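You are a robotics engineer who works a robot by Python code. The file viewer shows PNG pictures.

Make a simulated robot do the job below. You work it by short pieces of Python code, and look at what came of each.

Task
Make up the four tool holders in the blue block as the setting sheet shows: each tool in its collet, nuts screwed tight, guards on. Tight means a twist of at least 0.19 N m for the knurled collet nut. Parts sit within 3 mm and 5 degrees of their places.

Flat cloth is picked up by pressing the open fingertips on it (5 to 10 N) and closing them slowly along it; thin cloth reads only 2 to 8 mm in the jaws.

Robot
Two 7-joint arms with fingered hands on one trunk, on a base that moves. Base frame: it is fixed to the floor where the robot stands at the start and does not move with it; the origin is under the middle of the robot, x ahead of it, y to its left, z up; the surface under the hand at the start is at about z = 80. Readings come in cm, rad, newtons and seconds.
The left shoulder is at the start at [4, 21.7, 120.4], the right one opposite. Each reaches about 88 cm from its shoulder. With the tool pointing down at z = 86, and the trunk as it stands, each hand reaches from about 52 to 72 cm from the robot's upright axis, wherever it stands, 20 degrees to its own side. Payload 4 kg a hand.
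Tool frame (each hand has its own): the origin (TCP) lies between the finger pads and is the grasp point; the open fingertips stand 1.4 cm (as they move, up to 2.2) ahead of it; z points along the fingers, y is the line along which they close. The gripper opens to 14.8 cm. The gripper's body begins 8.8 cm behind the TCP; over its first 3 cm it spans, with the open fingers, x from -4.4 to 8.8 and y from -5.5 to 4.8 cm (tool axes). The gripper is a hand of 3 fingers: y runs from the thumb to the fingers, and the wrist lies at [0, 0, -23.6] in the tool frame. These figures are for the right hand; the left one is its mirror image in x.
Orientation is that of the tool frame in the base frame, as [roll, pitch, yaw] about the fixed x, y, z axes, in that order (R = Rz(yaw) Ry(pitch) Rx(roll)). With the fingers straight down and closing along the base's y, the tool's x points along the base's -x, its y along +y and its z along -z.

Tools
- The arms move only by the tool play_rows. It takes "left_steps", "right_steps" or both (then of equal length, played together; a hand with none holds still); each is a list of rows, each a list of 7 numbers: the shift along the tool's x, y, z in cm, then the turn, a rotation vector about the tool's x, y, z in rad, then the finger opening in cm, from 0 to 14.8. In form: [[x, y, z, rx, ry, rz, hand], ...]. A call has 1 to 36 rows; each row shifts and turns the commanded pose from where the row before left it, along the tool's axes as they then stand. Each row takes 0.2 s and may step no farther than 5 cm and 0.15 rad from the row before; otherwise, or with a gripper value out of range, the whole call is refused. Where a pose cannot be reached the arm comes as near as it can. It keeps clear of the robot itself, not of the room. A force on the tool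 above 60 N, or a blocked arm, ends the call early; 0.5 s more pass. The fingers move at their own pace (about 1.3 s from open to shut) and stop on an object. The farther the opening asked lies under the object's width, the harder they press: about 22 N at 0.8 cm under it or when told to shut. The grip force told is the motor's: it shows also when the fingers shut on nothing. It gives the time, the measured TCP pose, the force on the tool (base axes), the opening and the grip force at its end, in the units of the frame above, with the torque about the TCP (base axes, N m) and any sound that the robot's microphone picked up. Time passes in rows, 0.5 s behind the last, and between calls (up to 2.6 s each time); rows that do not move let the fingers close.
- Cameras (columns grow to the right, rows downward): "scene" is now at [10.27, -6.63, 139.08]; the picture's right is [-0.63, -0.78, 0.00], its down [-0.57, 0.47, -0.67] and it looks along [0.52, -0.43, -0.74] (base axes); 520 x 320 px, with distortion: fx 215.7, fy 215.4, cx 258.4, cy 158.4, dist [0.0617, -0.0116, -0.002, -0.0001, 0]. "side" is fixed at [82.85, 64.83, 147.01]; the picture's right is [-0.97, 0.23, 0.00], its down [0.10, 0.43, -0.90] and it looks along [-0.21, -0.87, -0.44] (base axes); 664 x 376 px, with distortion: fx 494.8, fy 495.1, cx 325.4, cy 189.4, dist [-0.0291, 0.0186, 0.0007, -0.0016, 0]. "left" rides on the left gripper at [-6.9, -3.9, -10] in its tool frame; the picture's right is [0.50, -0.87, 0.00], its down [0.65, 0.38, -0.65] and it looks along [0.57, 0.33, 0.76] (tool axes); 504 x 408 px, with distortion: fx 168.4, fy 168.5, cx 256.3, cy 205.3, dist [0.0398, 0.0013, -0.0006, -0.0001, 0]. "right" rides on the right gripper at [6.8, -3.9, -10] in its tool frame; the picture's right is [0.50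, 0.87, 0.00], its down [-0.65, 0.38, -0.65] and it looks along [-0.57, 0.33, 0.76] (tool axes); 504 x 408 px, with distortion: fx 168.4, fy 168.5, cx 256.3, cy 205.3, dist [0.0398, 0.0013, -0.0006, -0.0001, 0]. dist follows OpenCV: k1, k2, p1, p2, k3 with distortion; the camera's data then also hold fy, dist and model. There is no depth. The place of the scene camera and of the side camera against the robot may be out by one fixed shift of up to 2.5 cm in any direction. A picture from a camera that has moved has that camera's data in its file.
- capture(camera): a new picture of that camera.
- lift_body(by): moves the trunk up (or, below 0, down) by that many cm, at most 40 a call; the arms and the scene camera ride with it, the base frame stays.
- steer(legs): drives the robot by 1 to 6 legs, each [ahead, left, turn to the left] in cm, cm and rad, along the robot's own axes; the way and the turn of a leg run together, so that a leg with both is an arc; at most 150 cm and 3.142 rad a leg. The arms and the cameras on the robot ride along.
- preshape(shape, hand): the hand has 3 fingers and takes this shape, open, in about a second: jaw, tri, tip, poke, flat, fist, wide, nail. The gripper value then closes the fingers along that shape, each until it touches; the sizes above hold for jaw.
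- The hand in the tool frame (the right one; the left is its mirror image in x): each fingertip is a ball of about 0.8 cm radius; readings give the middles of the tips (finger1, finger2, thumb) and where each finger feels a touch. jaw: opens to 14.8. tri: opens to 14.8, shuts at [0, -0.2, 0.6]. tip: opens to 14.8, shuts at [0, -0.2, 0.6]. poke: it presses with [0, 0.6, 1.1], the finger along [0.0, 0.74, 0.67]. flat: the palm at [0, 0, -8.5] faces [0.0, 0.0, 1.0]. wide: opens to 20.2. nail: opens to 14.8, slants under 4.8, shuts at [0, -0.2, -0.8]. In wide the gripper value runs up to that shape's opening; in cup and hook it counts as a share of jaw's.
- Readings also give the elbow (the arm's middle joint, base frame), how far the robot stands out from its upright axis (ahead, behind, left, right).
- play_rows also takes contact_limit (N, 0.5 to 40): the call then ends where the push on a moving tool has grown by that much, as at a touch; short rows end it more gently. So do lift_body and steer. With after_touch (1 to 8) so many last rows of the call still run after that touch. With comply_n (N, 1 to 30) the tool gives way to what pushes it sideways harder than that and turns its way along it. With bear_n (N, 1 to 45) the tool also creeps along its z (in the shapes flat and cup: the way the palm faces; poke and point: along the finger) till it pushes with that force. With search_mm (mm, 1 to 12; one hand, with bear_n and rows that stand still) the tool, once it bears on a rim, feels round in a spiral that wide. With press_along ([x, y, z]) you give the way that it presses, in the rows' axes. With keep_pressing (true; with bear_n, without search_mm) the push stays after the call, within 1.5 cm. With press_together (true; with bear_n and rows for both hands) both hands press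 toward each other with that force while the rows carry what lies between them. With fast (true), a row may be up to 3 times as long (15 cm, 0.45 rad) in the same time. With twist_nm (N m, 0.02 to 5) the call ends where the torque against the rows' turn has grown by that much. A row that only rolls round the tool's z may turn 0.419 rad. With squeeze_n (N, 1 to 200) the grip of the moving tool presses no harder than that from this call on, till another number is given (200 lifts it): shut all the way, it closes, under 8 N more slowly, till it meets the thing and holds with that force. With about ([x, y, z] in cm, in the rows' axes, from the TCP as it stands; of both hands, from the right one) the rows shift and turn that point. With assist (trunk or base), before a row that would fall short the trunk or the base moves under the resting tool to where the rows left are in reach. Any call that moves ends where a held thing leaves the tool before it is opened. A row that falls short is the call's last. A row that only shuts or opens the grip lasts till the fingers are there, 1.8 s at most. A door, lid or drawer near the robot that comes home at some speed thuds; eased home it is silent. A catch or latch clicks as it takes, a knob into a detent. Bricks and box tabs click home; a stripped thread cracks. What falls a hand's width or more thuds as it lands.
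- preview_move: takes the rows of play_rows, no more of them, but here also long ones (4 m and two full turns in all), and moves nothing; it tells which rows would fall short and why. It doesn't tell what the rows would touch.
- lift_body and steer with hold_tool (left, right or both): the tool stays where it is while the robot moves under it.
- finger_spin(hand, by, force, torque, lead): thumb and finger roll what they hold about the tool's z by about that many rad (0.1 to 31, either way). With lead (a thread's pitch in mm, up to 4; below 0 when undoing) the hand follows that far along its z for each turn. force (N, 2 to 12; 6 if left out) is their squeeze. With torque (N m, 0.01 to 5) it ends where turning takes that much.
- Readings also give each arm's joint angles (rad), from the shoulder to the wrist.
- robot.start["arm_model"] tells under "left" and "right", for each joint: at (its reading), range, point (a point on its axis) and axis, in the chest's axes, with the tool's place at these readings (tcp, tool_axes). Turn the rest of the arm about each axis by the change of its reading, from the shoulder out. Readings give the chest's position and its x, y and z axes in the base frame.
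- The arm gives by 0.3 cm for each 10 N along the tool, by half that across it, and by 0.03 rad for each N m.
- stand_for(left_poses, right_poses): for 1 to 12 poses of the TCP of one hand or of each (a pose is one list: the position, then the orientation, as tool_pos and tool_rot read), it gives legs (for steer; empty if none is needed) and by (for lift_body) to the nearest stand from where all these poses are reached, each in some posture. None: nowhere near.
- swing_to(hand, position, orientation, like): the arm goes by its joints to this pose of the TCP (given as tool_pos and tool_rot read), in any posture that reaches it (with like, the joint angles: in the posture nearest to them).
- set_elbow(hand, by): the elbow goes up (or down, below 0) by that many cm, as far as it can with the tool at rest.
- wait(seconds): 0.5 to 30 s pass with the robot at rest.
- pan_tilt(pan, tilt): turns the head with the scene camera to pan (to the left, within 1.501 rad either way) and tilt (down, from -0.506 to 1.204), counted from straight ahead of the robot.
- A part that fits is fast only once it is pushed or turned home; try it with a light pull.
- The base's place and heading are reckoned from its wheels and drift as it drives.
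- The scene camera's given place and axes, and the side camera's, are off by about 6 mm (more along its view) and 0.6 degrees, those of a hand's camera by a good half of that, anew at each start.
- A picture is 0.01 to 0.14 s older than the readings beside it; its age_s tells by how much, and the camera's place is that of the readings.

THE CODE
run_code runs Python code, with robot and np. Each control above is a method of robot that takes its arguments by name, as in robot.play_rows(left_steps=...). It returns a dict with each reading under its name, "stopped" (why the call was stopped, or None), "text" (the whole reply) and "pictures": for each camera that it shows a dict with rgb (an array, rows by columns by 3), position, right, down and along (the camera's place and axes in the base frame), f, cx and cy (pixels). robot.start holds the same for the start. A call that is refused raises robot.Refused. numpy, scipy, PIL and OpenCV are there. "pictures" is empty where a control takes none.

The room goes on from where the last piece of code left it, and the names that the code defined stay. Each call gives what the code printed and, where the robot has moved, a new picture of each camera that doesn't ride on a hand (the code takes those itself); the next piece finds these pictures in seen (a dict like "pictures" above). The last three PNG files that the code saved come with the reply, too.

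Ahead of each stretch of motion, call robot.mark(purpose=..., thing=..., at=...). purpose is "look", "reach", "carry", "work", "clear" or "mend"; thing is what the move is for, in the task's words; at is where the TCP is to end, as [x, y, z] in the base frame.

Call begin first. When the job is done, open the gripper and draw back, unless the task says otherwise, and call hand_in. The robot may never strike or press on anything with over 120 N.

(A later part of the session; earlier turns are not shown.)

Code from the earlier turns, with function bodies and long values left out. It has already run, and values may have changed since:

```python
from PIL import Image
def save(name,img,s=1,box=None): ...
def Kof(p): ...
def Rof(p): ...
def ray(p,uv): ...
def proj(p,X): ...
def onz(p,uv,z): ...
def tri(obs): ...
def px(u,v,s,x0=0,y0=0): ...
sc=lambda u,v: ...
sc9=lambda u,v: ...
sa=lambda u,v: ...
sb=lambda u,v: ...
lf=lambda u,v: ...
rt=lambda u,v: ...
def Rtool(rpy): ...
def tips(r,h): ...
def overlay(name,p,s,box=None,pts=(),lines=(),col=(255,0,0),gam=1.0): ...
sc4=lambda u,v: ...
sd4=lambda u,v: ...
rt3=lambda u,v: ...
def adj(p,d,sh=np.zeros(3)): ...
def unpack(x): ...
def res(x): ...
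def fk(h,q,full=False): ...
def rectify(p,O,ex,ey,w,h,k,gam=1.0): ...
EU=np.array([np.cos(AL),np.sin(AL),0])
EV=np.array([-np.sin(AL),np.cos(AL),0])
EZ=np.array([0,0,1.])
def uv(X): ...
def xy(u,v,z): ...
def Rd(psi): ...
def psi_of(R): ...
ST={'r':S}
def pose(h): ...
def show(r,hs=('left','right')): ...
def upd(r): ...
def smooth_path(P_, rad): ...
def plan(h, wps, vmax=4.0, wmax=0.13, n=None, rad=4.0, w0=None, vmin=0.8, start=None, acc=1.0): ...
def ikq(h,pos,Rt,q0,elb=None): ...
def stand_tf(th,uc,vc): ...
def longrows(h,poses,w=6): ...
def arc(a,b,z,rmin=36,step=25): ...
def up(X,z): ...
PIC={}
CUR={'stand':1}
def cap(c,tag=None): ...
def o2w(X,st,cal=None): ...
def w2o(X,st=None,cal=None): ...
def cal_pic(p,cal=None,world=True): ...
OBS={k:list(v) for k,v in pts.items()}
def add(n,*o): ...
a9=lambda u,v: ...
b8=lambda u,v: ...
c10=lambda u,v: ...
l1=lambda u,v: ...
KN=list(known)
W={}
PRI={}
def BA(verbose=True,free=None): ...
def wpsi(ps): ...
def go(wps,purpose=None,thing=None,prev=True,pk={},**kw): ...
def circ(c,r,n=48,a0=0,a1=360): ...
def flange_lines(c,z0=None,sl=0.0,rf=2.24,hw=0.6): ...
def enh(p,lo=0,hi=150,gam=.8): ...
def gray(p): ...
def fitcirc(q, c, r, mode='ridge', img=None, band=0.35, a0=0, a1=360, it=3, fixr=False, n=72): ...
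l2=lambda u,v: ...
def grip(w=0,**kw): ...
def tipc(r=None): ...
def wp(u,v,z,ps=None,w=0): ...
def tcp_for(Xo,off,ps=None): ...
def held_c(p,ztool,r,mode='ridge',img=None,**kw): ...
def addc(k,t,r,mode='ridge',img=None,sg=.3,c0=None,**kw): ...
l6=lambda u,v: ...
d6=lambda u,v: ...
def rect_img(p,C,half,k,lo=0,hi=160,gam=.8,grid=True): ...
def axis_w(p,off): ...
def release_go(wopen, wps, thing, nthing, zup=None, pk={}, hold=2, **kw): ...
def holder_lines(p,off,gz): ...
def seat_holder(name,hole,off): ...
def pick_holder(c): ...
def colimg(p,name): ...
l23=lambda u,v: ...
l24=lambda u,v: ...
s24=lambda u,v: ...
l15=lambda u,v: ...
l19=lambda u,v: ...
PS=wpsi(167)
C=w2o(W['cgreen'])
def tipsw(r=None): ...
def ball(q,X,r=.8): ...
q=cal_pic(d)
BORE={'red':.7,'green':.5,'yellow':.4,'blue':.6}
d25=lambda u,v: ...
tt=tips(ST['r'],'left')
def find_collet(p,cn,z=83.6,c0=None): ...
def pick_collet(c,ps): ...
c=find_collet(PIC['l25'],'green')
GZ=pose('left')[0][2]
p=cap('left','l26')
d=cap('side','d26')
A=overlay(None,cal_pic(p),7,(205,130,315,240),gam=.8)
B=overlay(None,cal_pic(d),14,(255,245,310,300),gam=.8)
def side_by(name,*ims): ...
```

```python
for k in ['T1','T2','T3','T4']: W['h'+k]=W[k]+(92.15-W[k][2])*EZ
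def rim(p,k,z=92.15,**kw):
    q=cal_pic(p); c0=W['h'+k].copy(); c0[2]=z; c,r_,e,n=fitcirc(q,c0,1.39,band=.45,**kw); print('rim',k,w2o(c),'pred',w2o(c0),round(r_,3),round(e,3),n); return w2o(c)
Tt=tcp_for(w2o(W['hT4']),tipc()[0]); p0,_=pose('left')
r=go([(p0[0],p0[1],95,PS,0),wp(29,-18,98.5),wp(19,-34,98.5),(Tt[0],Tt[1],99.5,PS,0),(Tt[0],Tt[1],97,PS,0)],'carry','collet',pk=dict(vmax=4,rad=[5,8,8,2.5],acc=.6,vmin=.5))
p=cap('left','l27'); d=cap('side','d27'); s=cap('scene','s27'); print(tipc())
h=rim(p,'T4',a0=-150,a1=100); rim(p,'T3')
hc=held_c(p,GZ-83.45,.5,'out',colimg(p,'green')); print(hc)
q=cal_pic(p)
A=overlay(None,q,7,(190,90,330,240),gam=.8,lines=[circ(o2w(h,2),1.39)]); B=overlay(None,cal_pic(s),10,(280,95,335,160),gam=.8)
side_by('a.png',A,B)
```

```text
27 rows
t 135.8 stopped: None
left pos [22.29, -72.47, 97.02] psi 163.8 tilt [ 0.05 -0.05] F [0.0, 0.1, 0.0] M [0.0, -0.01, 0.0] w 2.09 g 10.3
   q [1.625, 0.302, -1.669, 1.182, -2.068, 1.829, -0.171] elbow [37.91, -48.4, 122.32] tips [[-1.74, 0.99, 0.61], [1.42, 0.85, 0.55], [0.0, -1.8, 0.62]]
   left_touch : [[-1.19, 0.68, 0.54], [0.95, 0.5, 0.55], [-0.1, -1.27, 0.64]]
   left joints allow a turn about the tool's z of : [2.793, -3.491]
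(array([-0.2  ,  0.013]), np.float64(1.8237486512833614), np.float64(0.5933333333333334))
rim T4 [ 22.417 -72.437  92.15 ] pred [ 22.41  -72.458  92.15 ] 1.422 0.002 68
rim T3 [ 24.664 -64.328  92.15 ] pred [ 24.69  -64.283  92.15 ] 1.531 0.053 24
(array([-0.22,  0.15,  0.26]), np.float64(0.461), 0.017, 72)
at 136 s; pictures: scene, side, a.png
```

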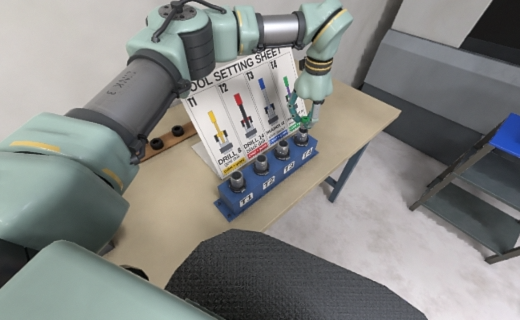

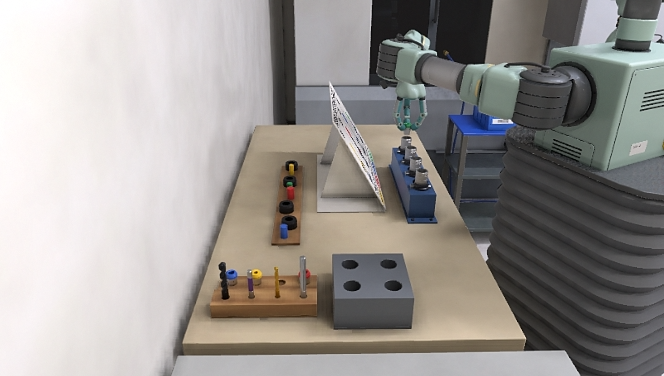

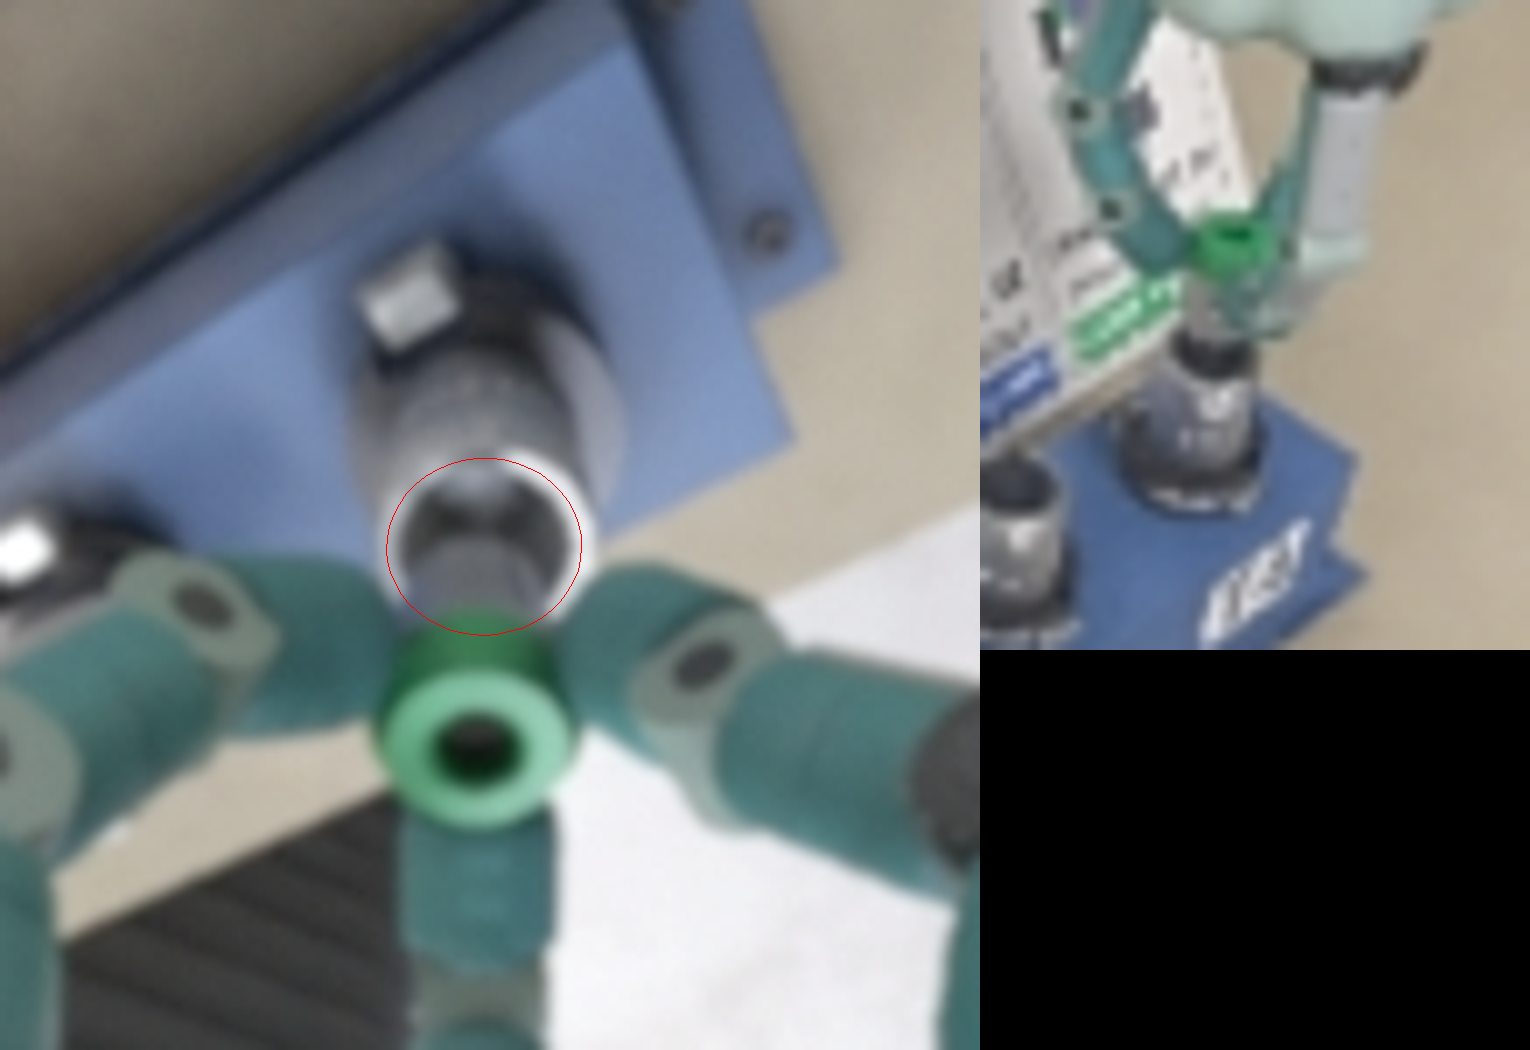

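```python
def lower_collet(h,off,ps):
    Tt=tcp_for(h,off,ps); z0=pose('left')[0][2]
    return go([(Tt[0],Tt[1],z0-.8,ps,0),(Tt[0],Tt[1],93.0,ps,0)],'carry','collet',pk=dict(vmax=.45,rad=.3,vmin=.25,acc=.1),contact_limit=4)
r=lower_collet(h,[-.2,.08],PS)
p=cap('left','l28'); d=cap('side','d28'); s=cap('scene','s28'); print(tipc())
A=overlay(None,cal_pic(p),7,(200,120,320,240),gam=.8); B=overlay(None,cal_pic(d),14,(385,110,435,170),gam=.8)
side_by('a.png',A,B)
```

```text
11 rows
t 138.5 stopped: stopped in row 11 (left hand): the force on the tool changed by as much as was asked; the commanded pose now lies on the row's line, as far along as the tool got
left pos [22.25, -72.43, 93.71] psi 163.8 tilt [-0.06 -0.02] F [-0.6, -1.0, 0.5] M [-0.03, 0.03, 0.02] w 1.98 g 9.9
   q [1.569, 0.3, -1.672, 1.178, -2.084, 1.775, -0.143] elbow [37.46, -48.99, 120.01] tips [[-1.54, 0.95, 0.52], [1.37, 0.81, 0.59], [0.0, -1.8, 0.62]]
   left_touch : [[-1.24, 0.63, 0.62], [0.97, 0.47, 0.64], [-0.09, -1.34, 0.71]]
   left joints allow a turn about the tool's z of : [2.793, -3.491]
   stopped in row 11 (left hand) : the force on the tool changed by as much as was asked; the commanded pose now lies on the row's line, as far along as the tool got
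(array([-0.131, -0.067]), np.float64(1.737999229721176), np.float64(0.5766666666666667))
at 138 s; pictures: scene, side, a.png
```

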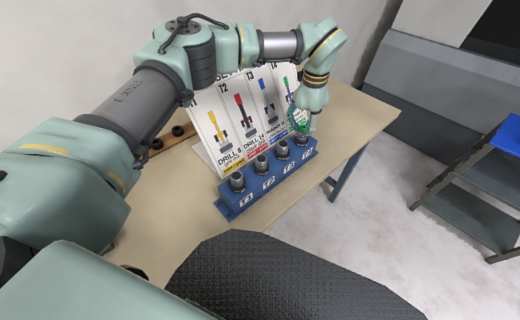

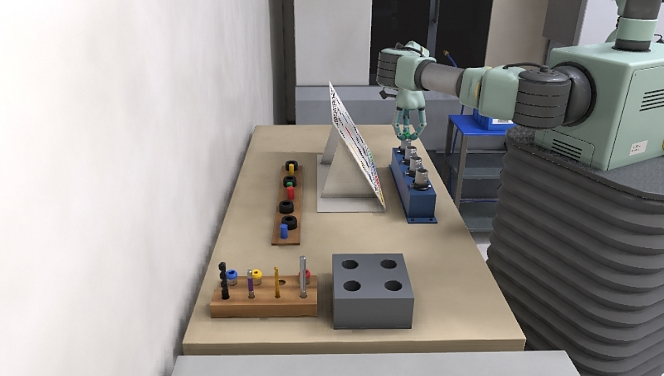

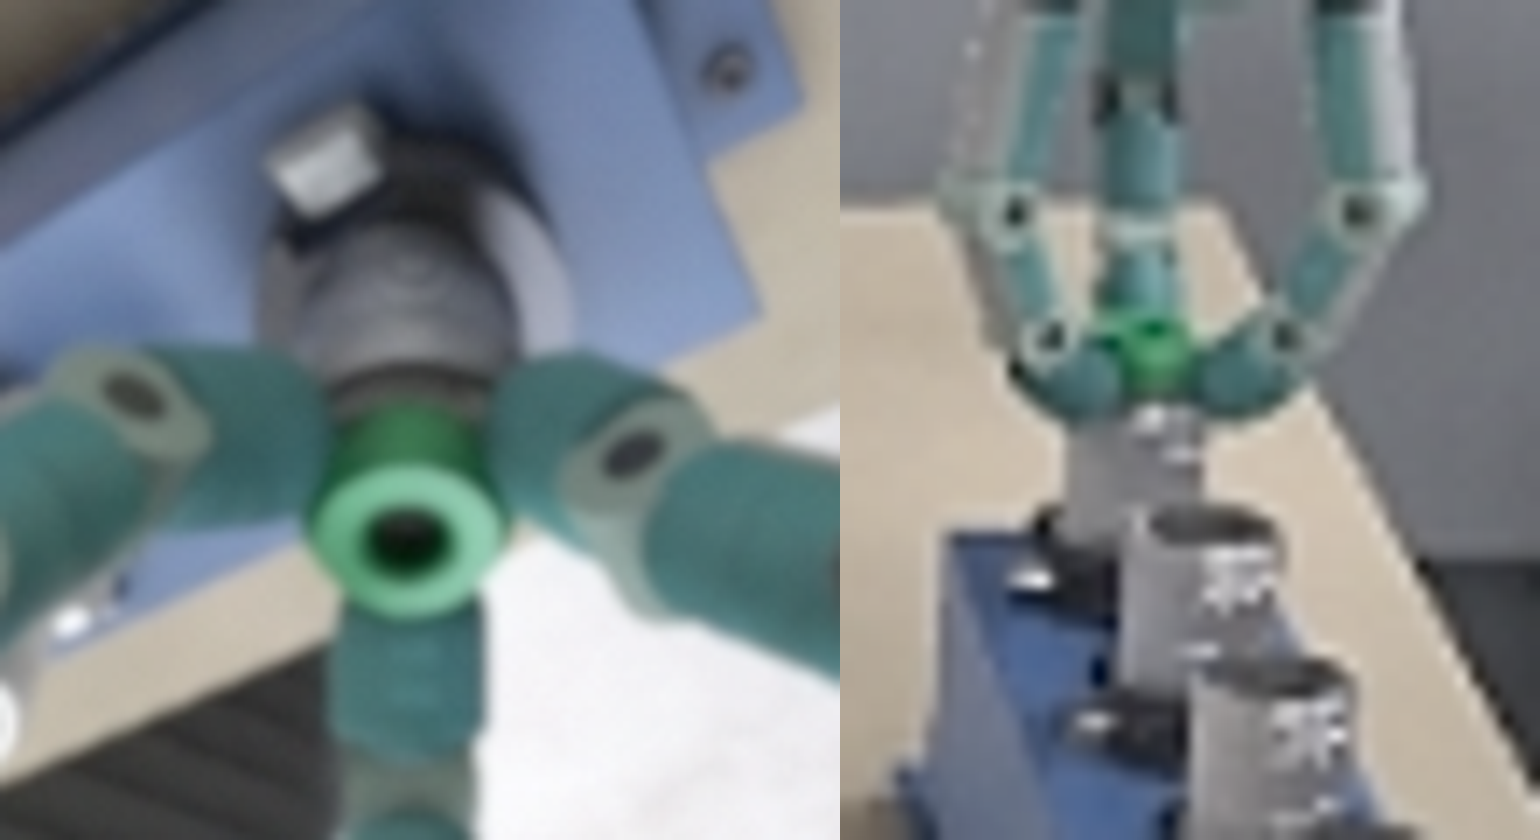

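```python
robot.mark(purpose='clear',thing='collet',at=[float(a) for a in pose('left')[0]])
r=grip(3.5)
p=cap('left','l29'); d=cap('side','d29'); s=cap('scene','s29')
for t in ['l28','l29']: print(t,held_c(PIC[t],0.26,.5,'out',colimg(PIC[t],'green')))
A=overlay(None,cal_pic(p),7,(200,120,320,240),gam=.8); B=overlay(None,cal_pic(d),14,(385,110,435,170),gam=.8)
side_by('a.png',A,B)
```

```text
t 139.7 stopped: None
left pos [22.19, -72.54, 93.71] psi 163.9 tilt [0.06 0.02] F [-0.3, 0.3, 0.1] M [0.01, -0.02, 0.0] w 3.5 g 0.0
   q [1.569, 0.3, -1.674, 1.178, -2.084, 1.775, -0.143] elbow [37.46, -48.99, 120.01] tips [[-2.19, 1.3, 0.61], [2.18, 1.27, 0.67], [0.02, -2.56, 0.63]]
   left_mean force : [-0.31, -0.21, 0.13]
   right_mean force : [-0.16, -0.01, 0.37]
   left joints allow a turn about the tool's z of : [2.793, -3.491]
l28 (array([-0.15, -0.01,  0.26]), np.float64(0.446), 0.015, 72)
l29 (array([-0.41, -0.12,  0.26]), np.float64(0.451), 0.014, 72)
at 140 s; pictures: scene, side, a.png
```

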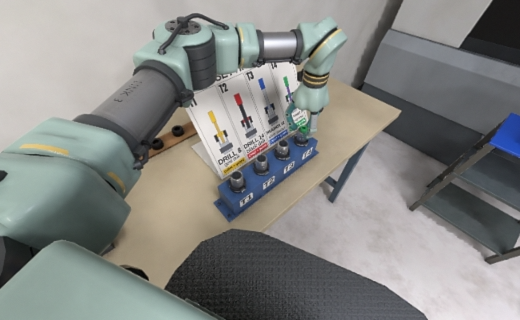

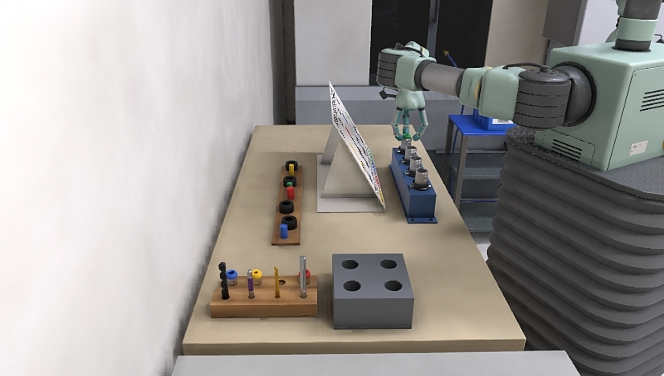

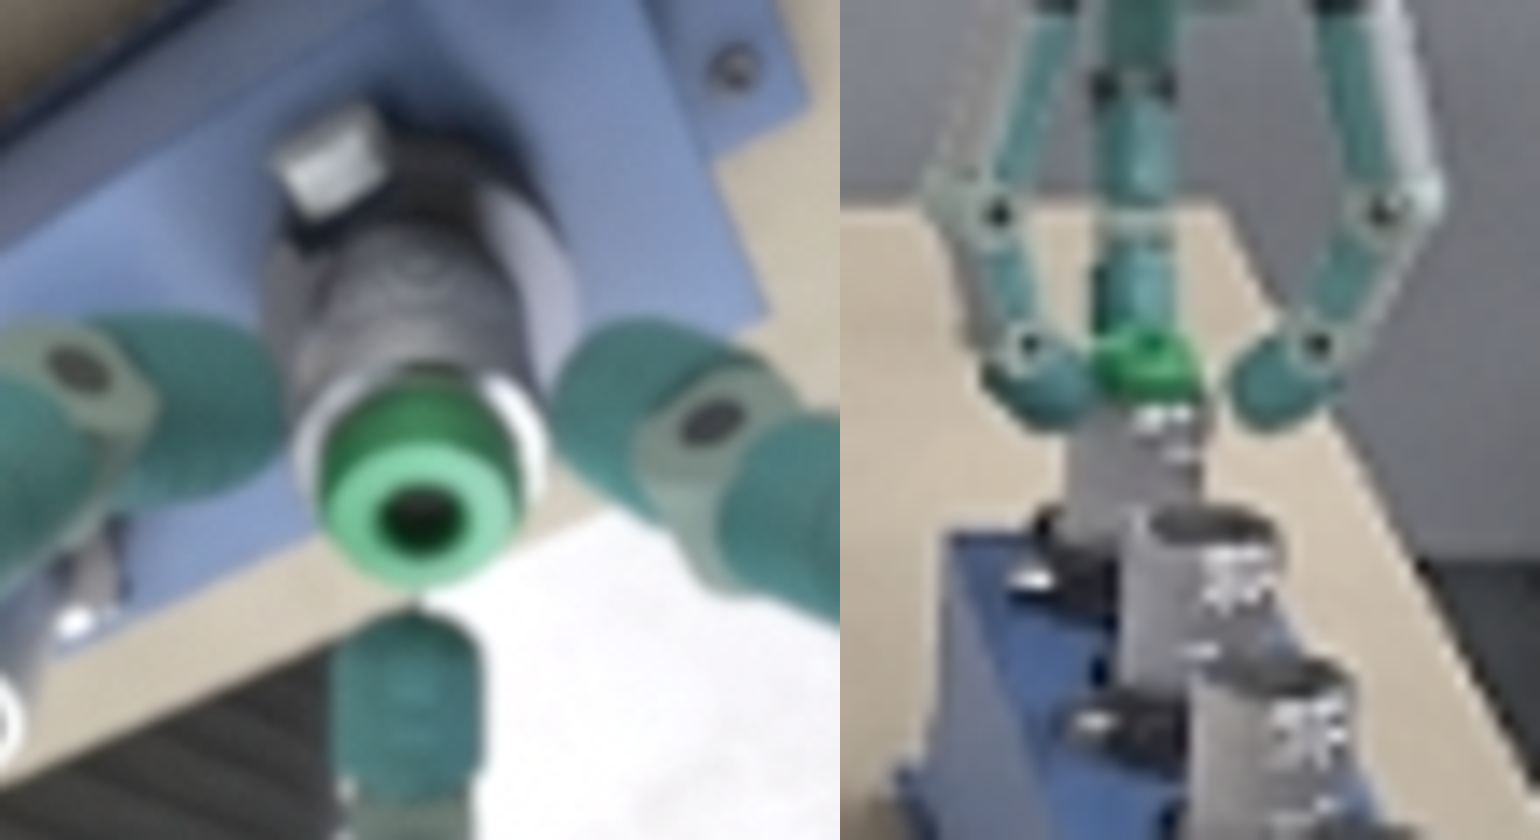

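```python
q=cal_pic(PIC['l25'])
print([uv(onz(q,px(u,v,5,120,30),83.15)).round(2) for u,v in [(0,265),(200,480),(640,1010)]])
PS2=wpsi(150)
C=w2o(W['cred']); p0,_=pose('left')
r=go([(p0[0],p0[1],99,PS,3.4),wp(18,-36,99,PS,3.4),wp(29,-18,98,PS2,3.4),(C[0],C[1],96,PS2,3.4),(C[0],C[1],88,PS2,3.4)],'reach','collet',pk=dict(w0=3.5,vmax=4.3,rad=[3,8,8,4]))
p=cap('left','l30'); d=cap('side','d30'); c=find_collet(p,'red',83.45); print(C)
A=overlay(None,cal_pic(p),4,(150,50,360,260),gam=.8); B=overlay(None,cal_pic(d),8,(260,205,350,310),gam=.8)
side_by('a.png',A,B)
```

```text
[array([57.5 ,  0.05, 83.15]), array([54.39,  0.02, 83.15]), array([39.8 ,  1.01, 83.15])]
23 rows
t 145.7 stopped: None
left pos [67.48, -23.58, 88.07] psi 147.3 tilt [0.   0.11] F [0.3, -0.5, 0.7] M [0.01, 0.02, -0.01] w 3.38 g 0.0
   q [1.73, 1.936, -1.929, 1.775, -2.166, 1.651, -1.396] elbow [55.77, 1.37, 117.55] tips [[-2.11, 1.26, 0.55], [2.08, 1.18, 0.58], [0.07, -2.5, 0.69]]
   left joints allow a turn about the tool's z of : [1.745, -4.887]
bore red [ 67.662 -23.877  83.45 ] 0.67 0.018
[ 67.703 -23.722  83.526]
at 146 s; pictures: scene, side, a.png
```

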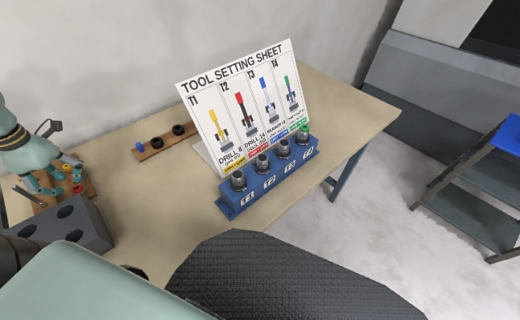

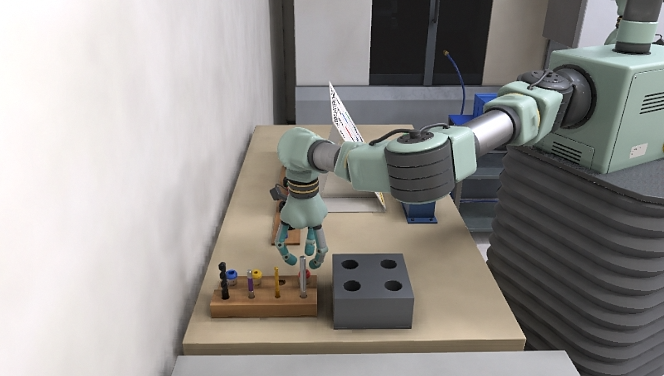

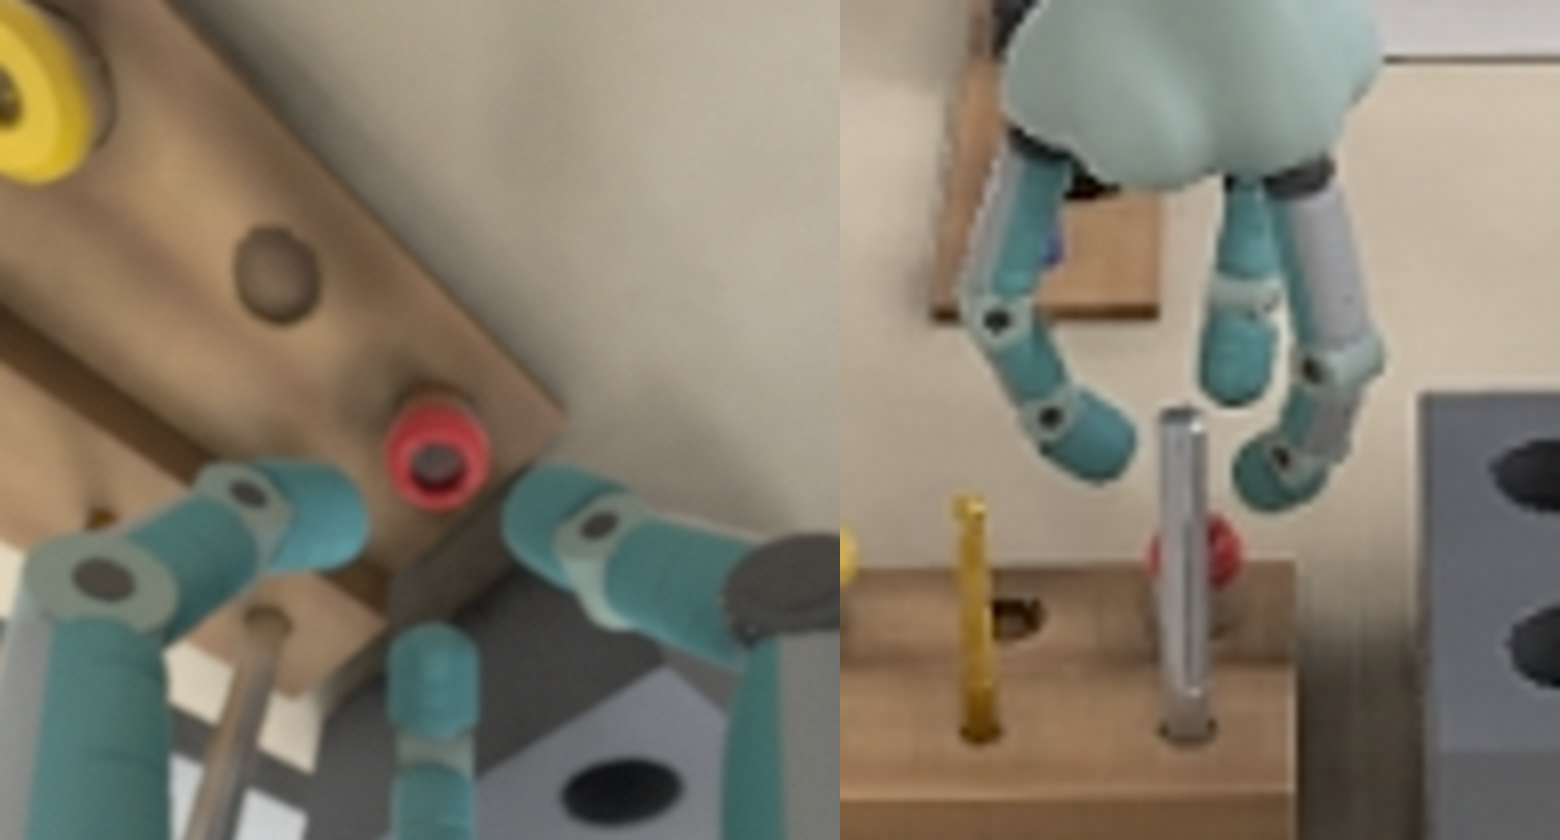

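```python
def pick_collet(c,ps):
    Tt=tcp_for(c,[-.08,0],ps)
    r=go([(Tt[0],Tt[1],85.5,ps,3.3),(Tt[0],Tt[1],83.6,ps,3.3)],'reach','collet',pk=dict(vmax=1.0,rad=.8,vmin=.5,acc=.4),contact_limit=5)
    if r is None or r['stopped']: return None
    r=upd(robot.play_rows(left_steps=[[0,0,0,0,0,0,0]]*3,squeeze_n=10)); show(r,('left',)); print(tipc()); return r
def carry_collet(k,cn,ps,tag,via):
    global GZ
    GZ=pose('left')[0][2]; Tt=tcp_for(w2o(W['h'+k]),tipc()[0],ps); p0,_=pose('left')
    r=go([(p0[0],p0[1],95,ps,0)]+[wp(u,v,98.5,ps) for u,v in via]+[(Tt[0],Tt[1],99.5,ps,0),(Tt[0],Tt[1],97,ps,0)],'carry','collet',pk=dict(vmax=4,rad=[5]+[8]*len(via)+[2.5],acc=.6,vmin=.5))
    p=cap('left',tag); print(tipc())
    h=rim(p,k,a0=-160,a1=80); hc=held_c(p,GZ-83.45,BORE[cn],'out',colimg(p,cn)); print(hc)
    overlay('a.png',cal_pic(p),6,(170,70,350,240),gam=.8,lines=[circ(o2w(h,2),1.39)]); return h,hc[0]
r=pick_collet(c,PS2)
if r and 1.8<r['left_width']<2.6: h,off=carry_collet('T2','red',PS2,'l31',[(29,-18),(19,-34)])
```

```text
6 rows
t 147.9 stopped: None
left pos [67.82, -23.68, 83.46] psi 146.8 tilt [-0.13  0.12] F [-0.3, -0.3, 0.5] M [0.0, -0.03, 0.03] w 3.38 g 0.0
   q [1.756, 1.892, -2.103, 1.714, -2.105, 1.459, -1.33] elbow [56.57, -0.02, 117.0] tips [[-2.11, 1.26, 0.55], [2.08, 1.18, 0.58], [0.07, -2.5, 0.69]]
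   left joints allow a turn about the tool's z of : [1.745, -4.887]
t 149.5 stopped: None
left pos [67.66, -23.97, 83.45] psi 146.8 tilt [-0.19  0.02] F [-0.2, -0.6, 0.0] M [-0.01, 0.0, 0.02] w 2.28 g 7.0
   q [1.758, 1.892, -2.105, 1.712, -2.103, 1.454, -1.33] elbow [56.57, -0.02, 117.0] tips [[-1.47, 0.91, 0.62], [1.61, 0.88, 0.45], [0.0, -1.87, 0.5]]
   left_mean force : [0.01, -0.48, 0.06]
   left_touch : [[-1.0, 0.6, 0.42], [1.14, 0.55, 0.37], [0.05, -1.42, 0.52]]
   right_mean force : [-0.14, -0.09, -0.15]
   left joints allow a turn about the tool's z of : [1.745, -4.887]
(array([ 0.061, -0.059]), np.float64(1.8117679649700802), np.float64(0.5233333333333333))
23 rows
t 155.4 stopped: None
left pos [27.2, -55.73, 97.04] psi 146.9 tilt [0.05 0.08] F [-0.1, 0.2, -0.3] M [-0.04, -0.01, 0.03] w 2.25 g 9.8
   q [1.637, 0.724, -1.62, 2.0, -2.128, 1.874, -0.091] elbow [49.94, -39.73, 121.27] tips [[-1.48, 0.63, 0.53], [1.62, 0.81, 0.55], [-0.04, -1.98, 0.57]]
   left_touch : [[-0.99, 0.52, 0.35], [1.17, 0.46, 0.37], [0.08, -1.41, 0.58]]
   left joints allow a turn about the tool's z of : [2.967, -3.665]
(array([ 0.123, -0.188]), np.float64(1.7993914245374538), np.float64(0.5499999999999999))
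rim T2 [ 26.8   -56.135  92.15 ] pred [ 26.972 -56.111  92.15 ] 1.423 0.002 72
(array([ 0.51, -0.11, -0.  ]), np.float64(0.675), 0.016, 72)
at 155 s; pictures: scene, side, a.png
```

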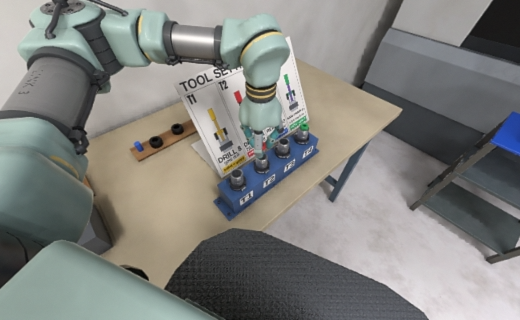

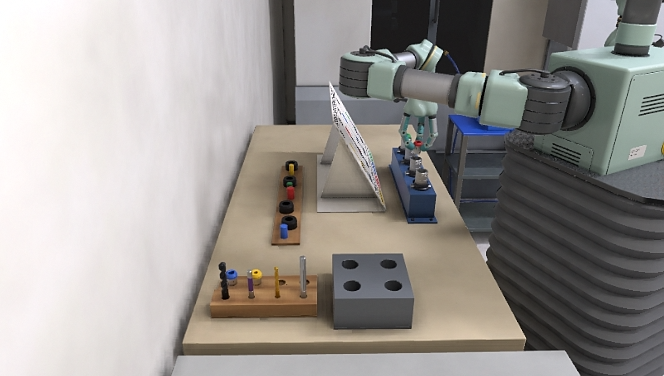

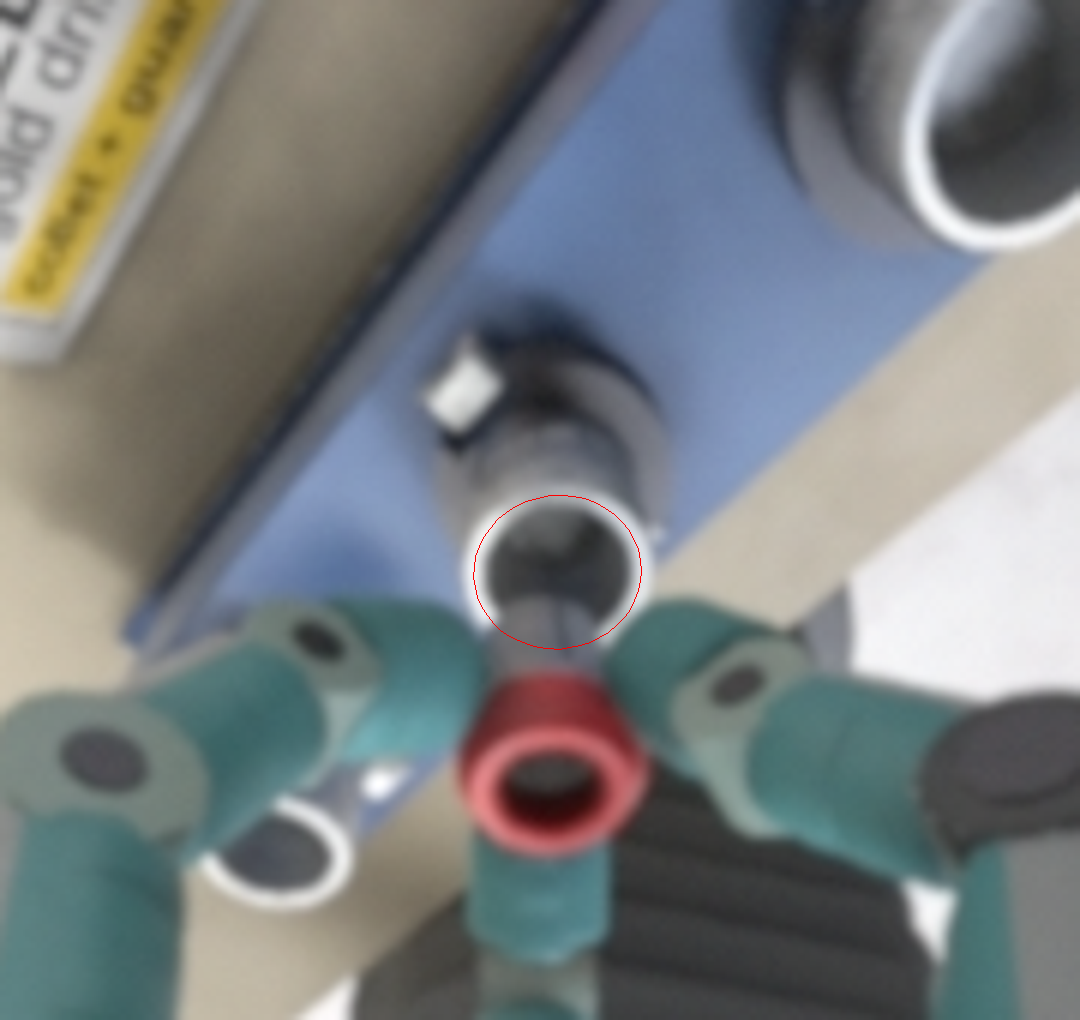

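```python
def place_collet(h,off,ps,cn,tag):
    r=lower_collet(h,off,ps); z=r['left_tool_pos'][2]
    if z>94.1: 
        p=cap('left',tag); overlay('a.png',cal_pic(p),7,(200,120,320,240),gam=.8); print('high stop'); return False
    robot.mark(purpose='clear',thing='collet',at=[float(a) for a in pose('left')[0]])
    r=grip(3.5); p=cap('left',tag); d=cap('side')
    q=cal_pic(p,world=False); c,r_,e,n=fitcirc(q,[h[0],h[1],93.15],BORE[cn],'out',img=colimg(p,cn)); print('bore at',c,'rim was',h)
    side_by('a.png',overlay(None,cal_pic(p),7,(200,120,320,240),gam=.8),overlay(None,cal_pic(d),11,(385,120,445,195),gam=.8)); return True
place_collet(h,[.18,-.14],PS2,'red','l32')
```

```text
11 rows
t 158.2 stopped: stopped in row 11 (left hand): the force on the tool changed by as much as was asked; the commanded pose now lies on the row's line, as far along as the tool got
left pos [26.83, -56.14, 93.71] psi 146.9 tilt [0.05 0.08] F [0.8, 0.9, 1.3] M [-0.07, 0.0, 0.0] w 2.34 g 9.8
   q [1.571, 0.716, -1.641, 1.984, -2.175, 1.819, -0.068] elbow [49.86, -40.12, 119.33] tips [[-1.49, 0.85, 0.48], [1.62, 0.81, 0.55], [0.04, -1.91, 0.52]]
   left_touch : [[-1.15, 0.48, 0.67], [1.11, 0.43, 0.47], [0.17, -1.45, 0.56]]
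   left joints allow a turn about the tool's z of : [3.142, -3.491]
   stopped in row 11 (left hand) : the force on the tool changed by as much as was asked; the commanded pose now lies on the row's line, as far along as the tool got
t 159.4 stopped: None
left pos [26.81, -56.11, 93.68] psi 146.9 tilt [0.11 0.17] F [-0.1, 0.6, -0.2] M [0.03, 0.02, 0.01] w 3.53 g 0.2
   q [1.571, 0.714, -1.642, 1.984, -2.175, 1.819, -0.068] elbow [49.86, -40.12, 119.33] tips [[-2.13, 1.19, 0.53], [2.17, 1.24, 0.67], [0.06, -2.51, 0.48]]
   left_mean force : [0.05, -0.1, 0.4]
   right_mean force : [0.28, 0.11, 0.14]
   left joints allow a turn about the tool's z of : [3.142, -3.491]
bore at [ 26.781 -56.174  93.15 ] rim was [ 26.8   -56.135  92.15 ]
at 159 s; pictures: scene, side, a.png
```

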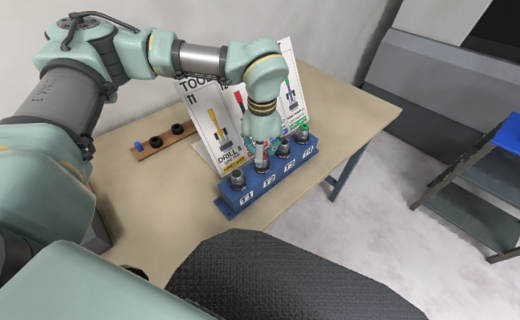

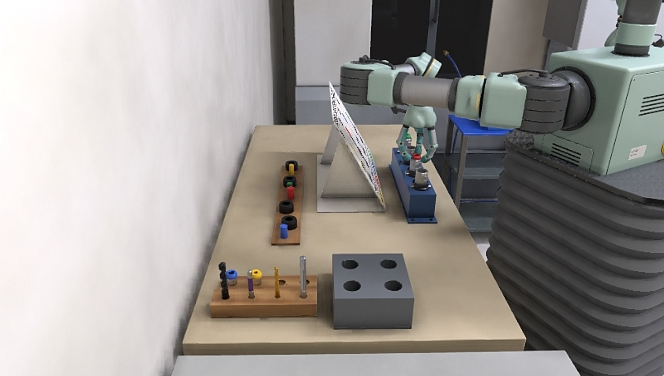

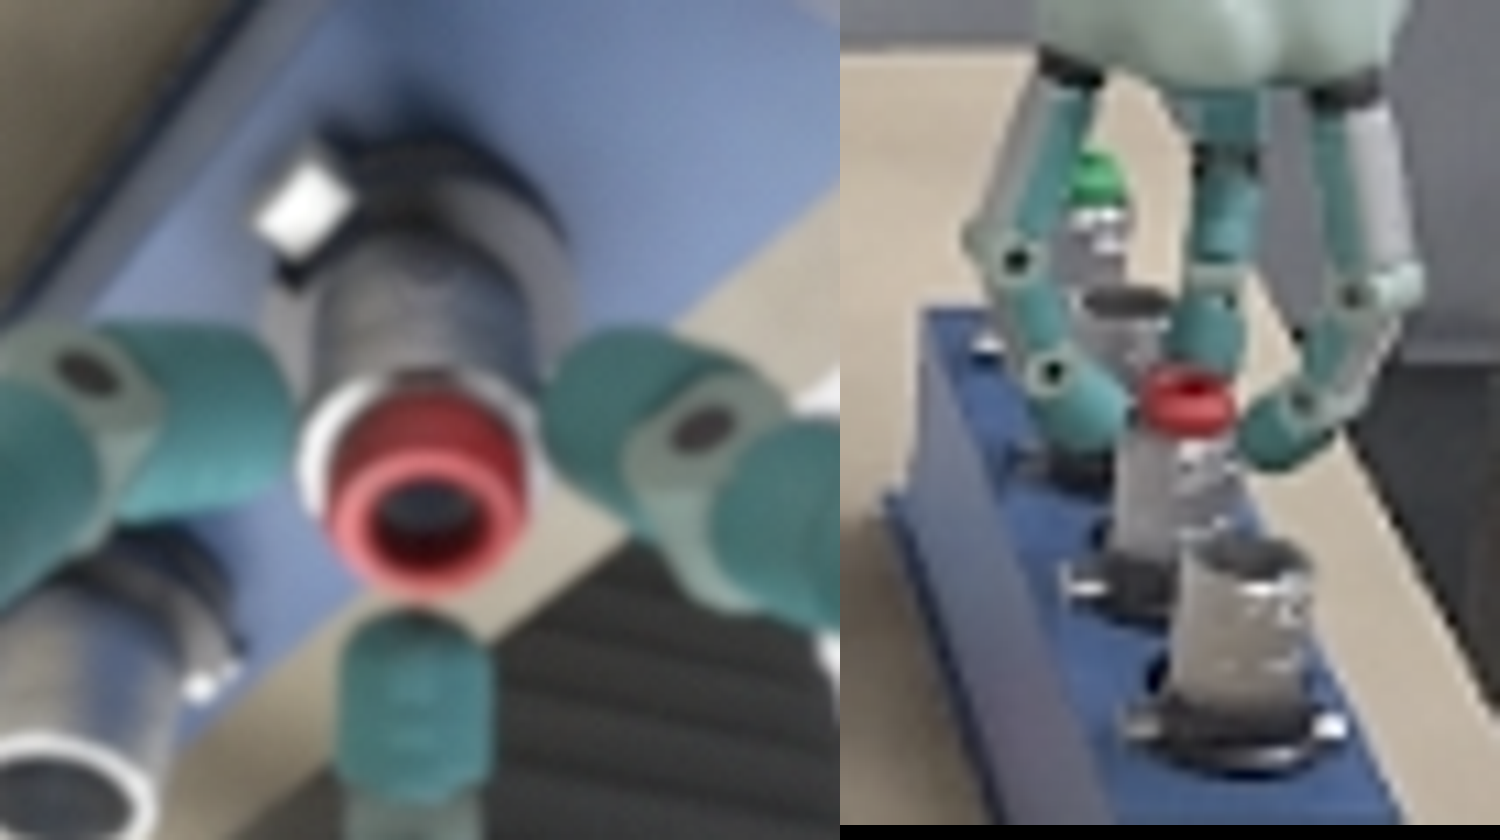

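```python
def to_rack(C,ps,zend,w,via,zc=98.5,thing='collet',zup=99,w0=3.5):
    p0,R0=pose('left'); ps0=psi_of(R0); n=len(via)
    return go([(p0[0],p0[1],zup,ps0,w0)]+[wp(u,v,zc,ps0+(ps-ps0)*(i+1)/(n+1),w) for i,(u,v) in enumerate(via)]+[(C[0],C[1],zc-1,ps,w),(C[0],C[1],zend,ps,w)],'reach',thing,pk=dict(w0=w0,vmax=4.3,rad=[3]+[8]*n+[4]))
PS3=wpsi(137)
C=w2o(W['cblue']); r=to_rack(C,PS3,88,3.4,[(19,-34),(34,-17)])
p=cap('left','l33'); d=cap('side','d33'); c=find_collet(p,'blue',83.45); print(C)
side_by('a.png',overlay(None,cal_pic(p),4,(150,50,360,260),gam=.8),overlay(None,cal_pic(d),6,(170,160,290,310),gam=.8))
```

```text
22 rows
t 165.1 stopped: None
left pos [82.9, -27.98, 87.77] psi 133.8 tilt [ 0.25 -0.31] F [-0.7, -0.3, 0.0] M [0.01, -0.02, 0.0] w 3.58 g 0.0
   q [1.304, 1.504, -1.693, 0.826, -1.749, 1.508, -2.149] elbow [59.7, -13.28, 118.83] tips [[-2.13, 1.19, 0.53], [2.23, 1.21, 0.59], [0.06, -2.51, 0.48]]
   left joints allow a turn about the tool's z of : [0.698, -5.061]
bore blue [ 82.815 -27.819  83.45 ] 0.54 0.019
[ 82.698 -27.916  83.529]
at 165 s; pictures: scene, side, a.png
```

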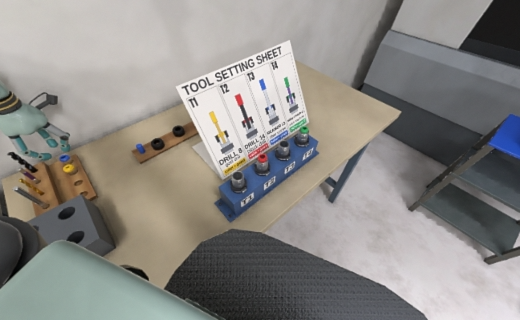

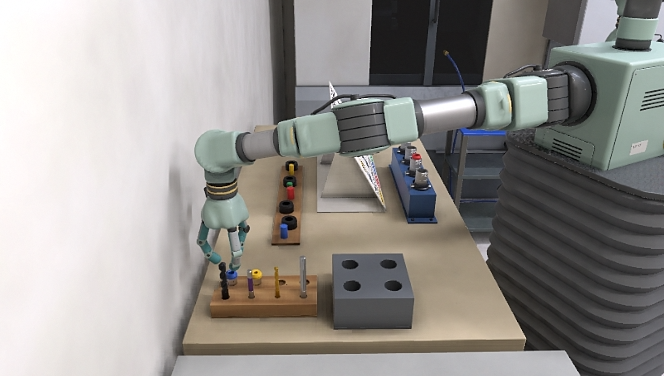

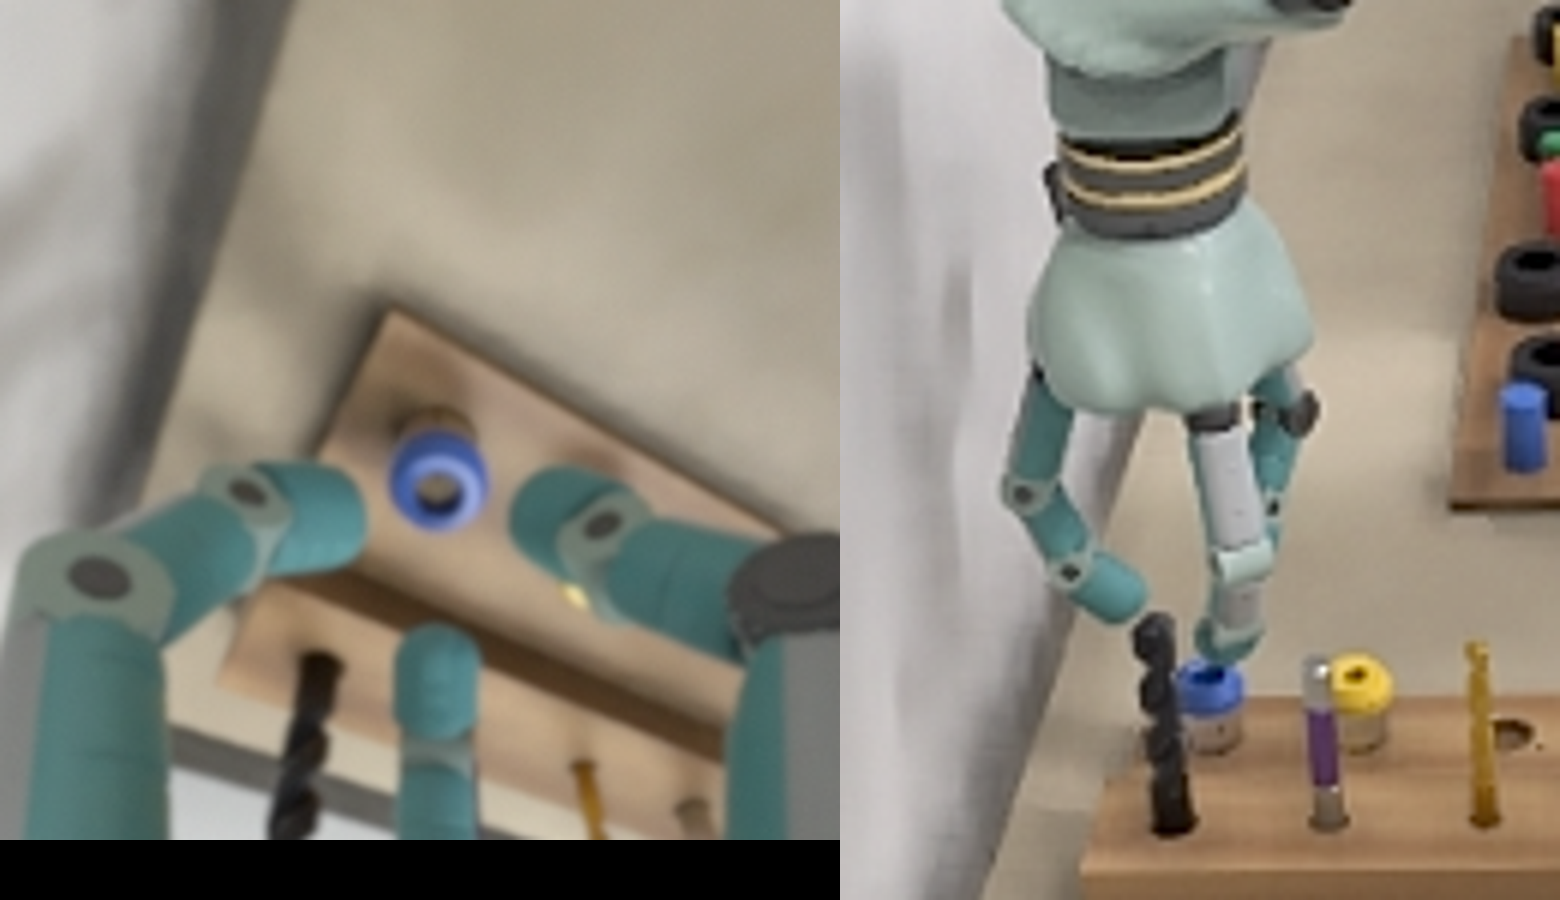

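```python
r=pick_collet(c,PS3)
if r and 1.8<r['left_width']<2.6: h,off=carry_collet('T3','blue',PS3,'l34',[(34,-17),(19,-34)])
```

```text
6 rows
t 167.3 stopped: None
left pos [82.73, -27.98, 83.67] psi 133.8 tilt [-0.17  0.23] F [1.0, 0.0, 0.2] M [0.0, 0.01, 0.01] w 3.15 g 0.0
   q [1.164, 1.436, -1.719, 0.733, -1.571, 1.388, -2.168] elbow [59.9, -15.33, 117.31] tips [[-2.18, 1.21, 0.54], [2.08, 1.29, 0.54], [0.06, -2.4, 0.67]]
   left joints allow a turn about the tool's z of : [0.698, -5.061]
t 168.7 stopped: None
left pos [82.7, -27.97, 83.67] psi 133.8 tilt [-0.26  0.14] F [-1.2, 0.3, 0.5] M [0.03, 0.03, 0.02] w 2.05 g 6.8
   q [1.162, 1.436, -1.719, 0.733, -1.569, 1.388, -2.168] elbow [59.9, -15.33, 117.31] tips [[-1.74, 1.04, 0.64], [1.61, 0.89, 0.65], [-0.01, -1.68, 0.63]]
   left_mean force : [-0.33, -0.2, 0.1]
   left_touch : [[-1.1, 0.7, 0.44], [1.05, 0.76, 0.63], [0.04, -1.28, 0.54]]
   right_mean force : [-0.23, -0.12, 0.0]
   left joints allow a turn about the tool's z of : [0.698, -5.061]
(array([-0.1  ,  0.173]), np.float64(1.8548257733585674), np.float64(0.64))
27 rows
t 175.4 stopped: None
left pos [24.63, -64.14, 97.09] psi 133.8 tilt [-0.11 -0.02] F [-0.2, 0.4, -0.4] M [-0.03, -0.04, 0.02] w 2.04 g 10.1
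   q [1.546, 0.532, -1.529, 1.646, -2.227, 1.948, -0.515] elbow [44.9, -44.43, 120.02] tips [[-1.57, 1.01, 0.5], [1.45, 0.95, 0.6], [-0.01, -1.68, 0.63]]
   left_touch : [[-1.17, 0.69, 0.46], [1.01, 0.72, 0.64], [-0.03, -1.14, 0.65]]
   left joints allow a turn about the tool's z of : [2.618, -3.84]
(array([-0.078,  0.078]), np.float64(1.7592642450505012), np.float64(0.5766666666666667))
rim T3 [ 24.637 -64.399  92.15 ] pred [ 24.69  -64.283  92.15 ] 1.426 0.019 66
(array([0.22, 0.15, 0.22]), np.float64(0.577), 0.019, 72)
at 175 s; pictures: scene, side, a.png
```

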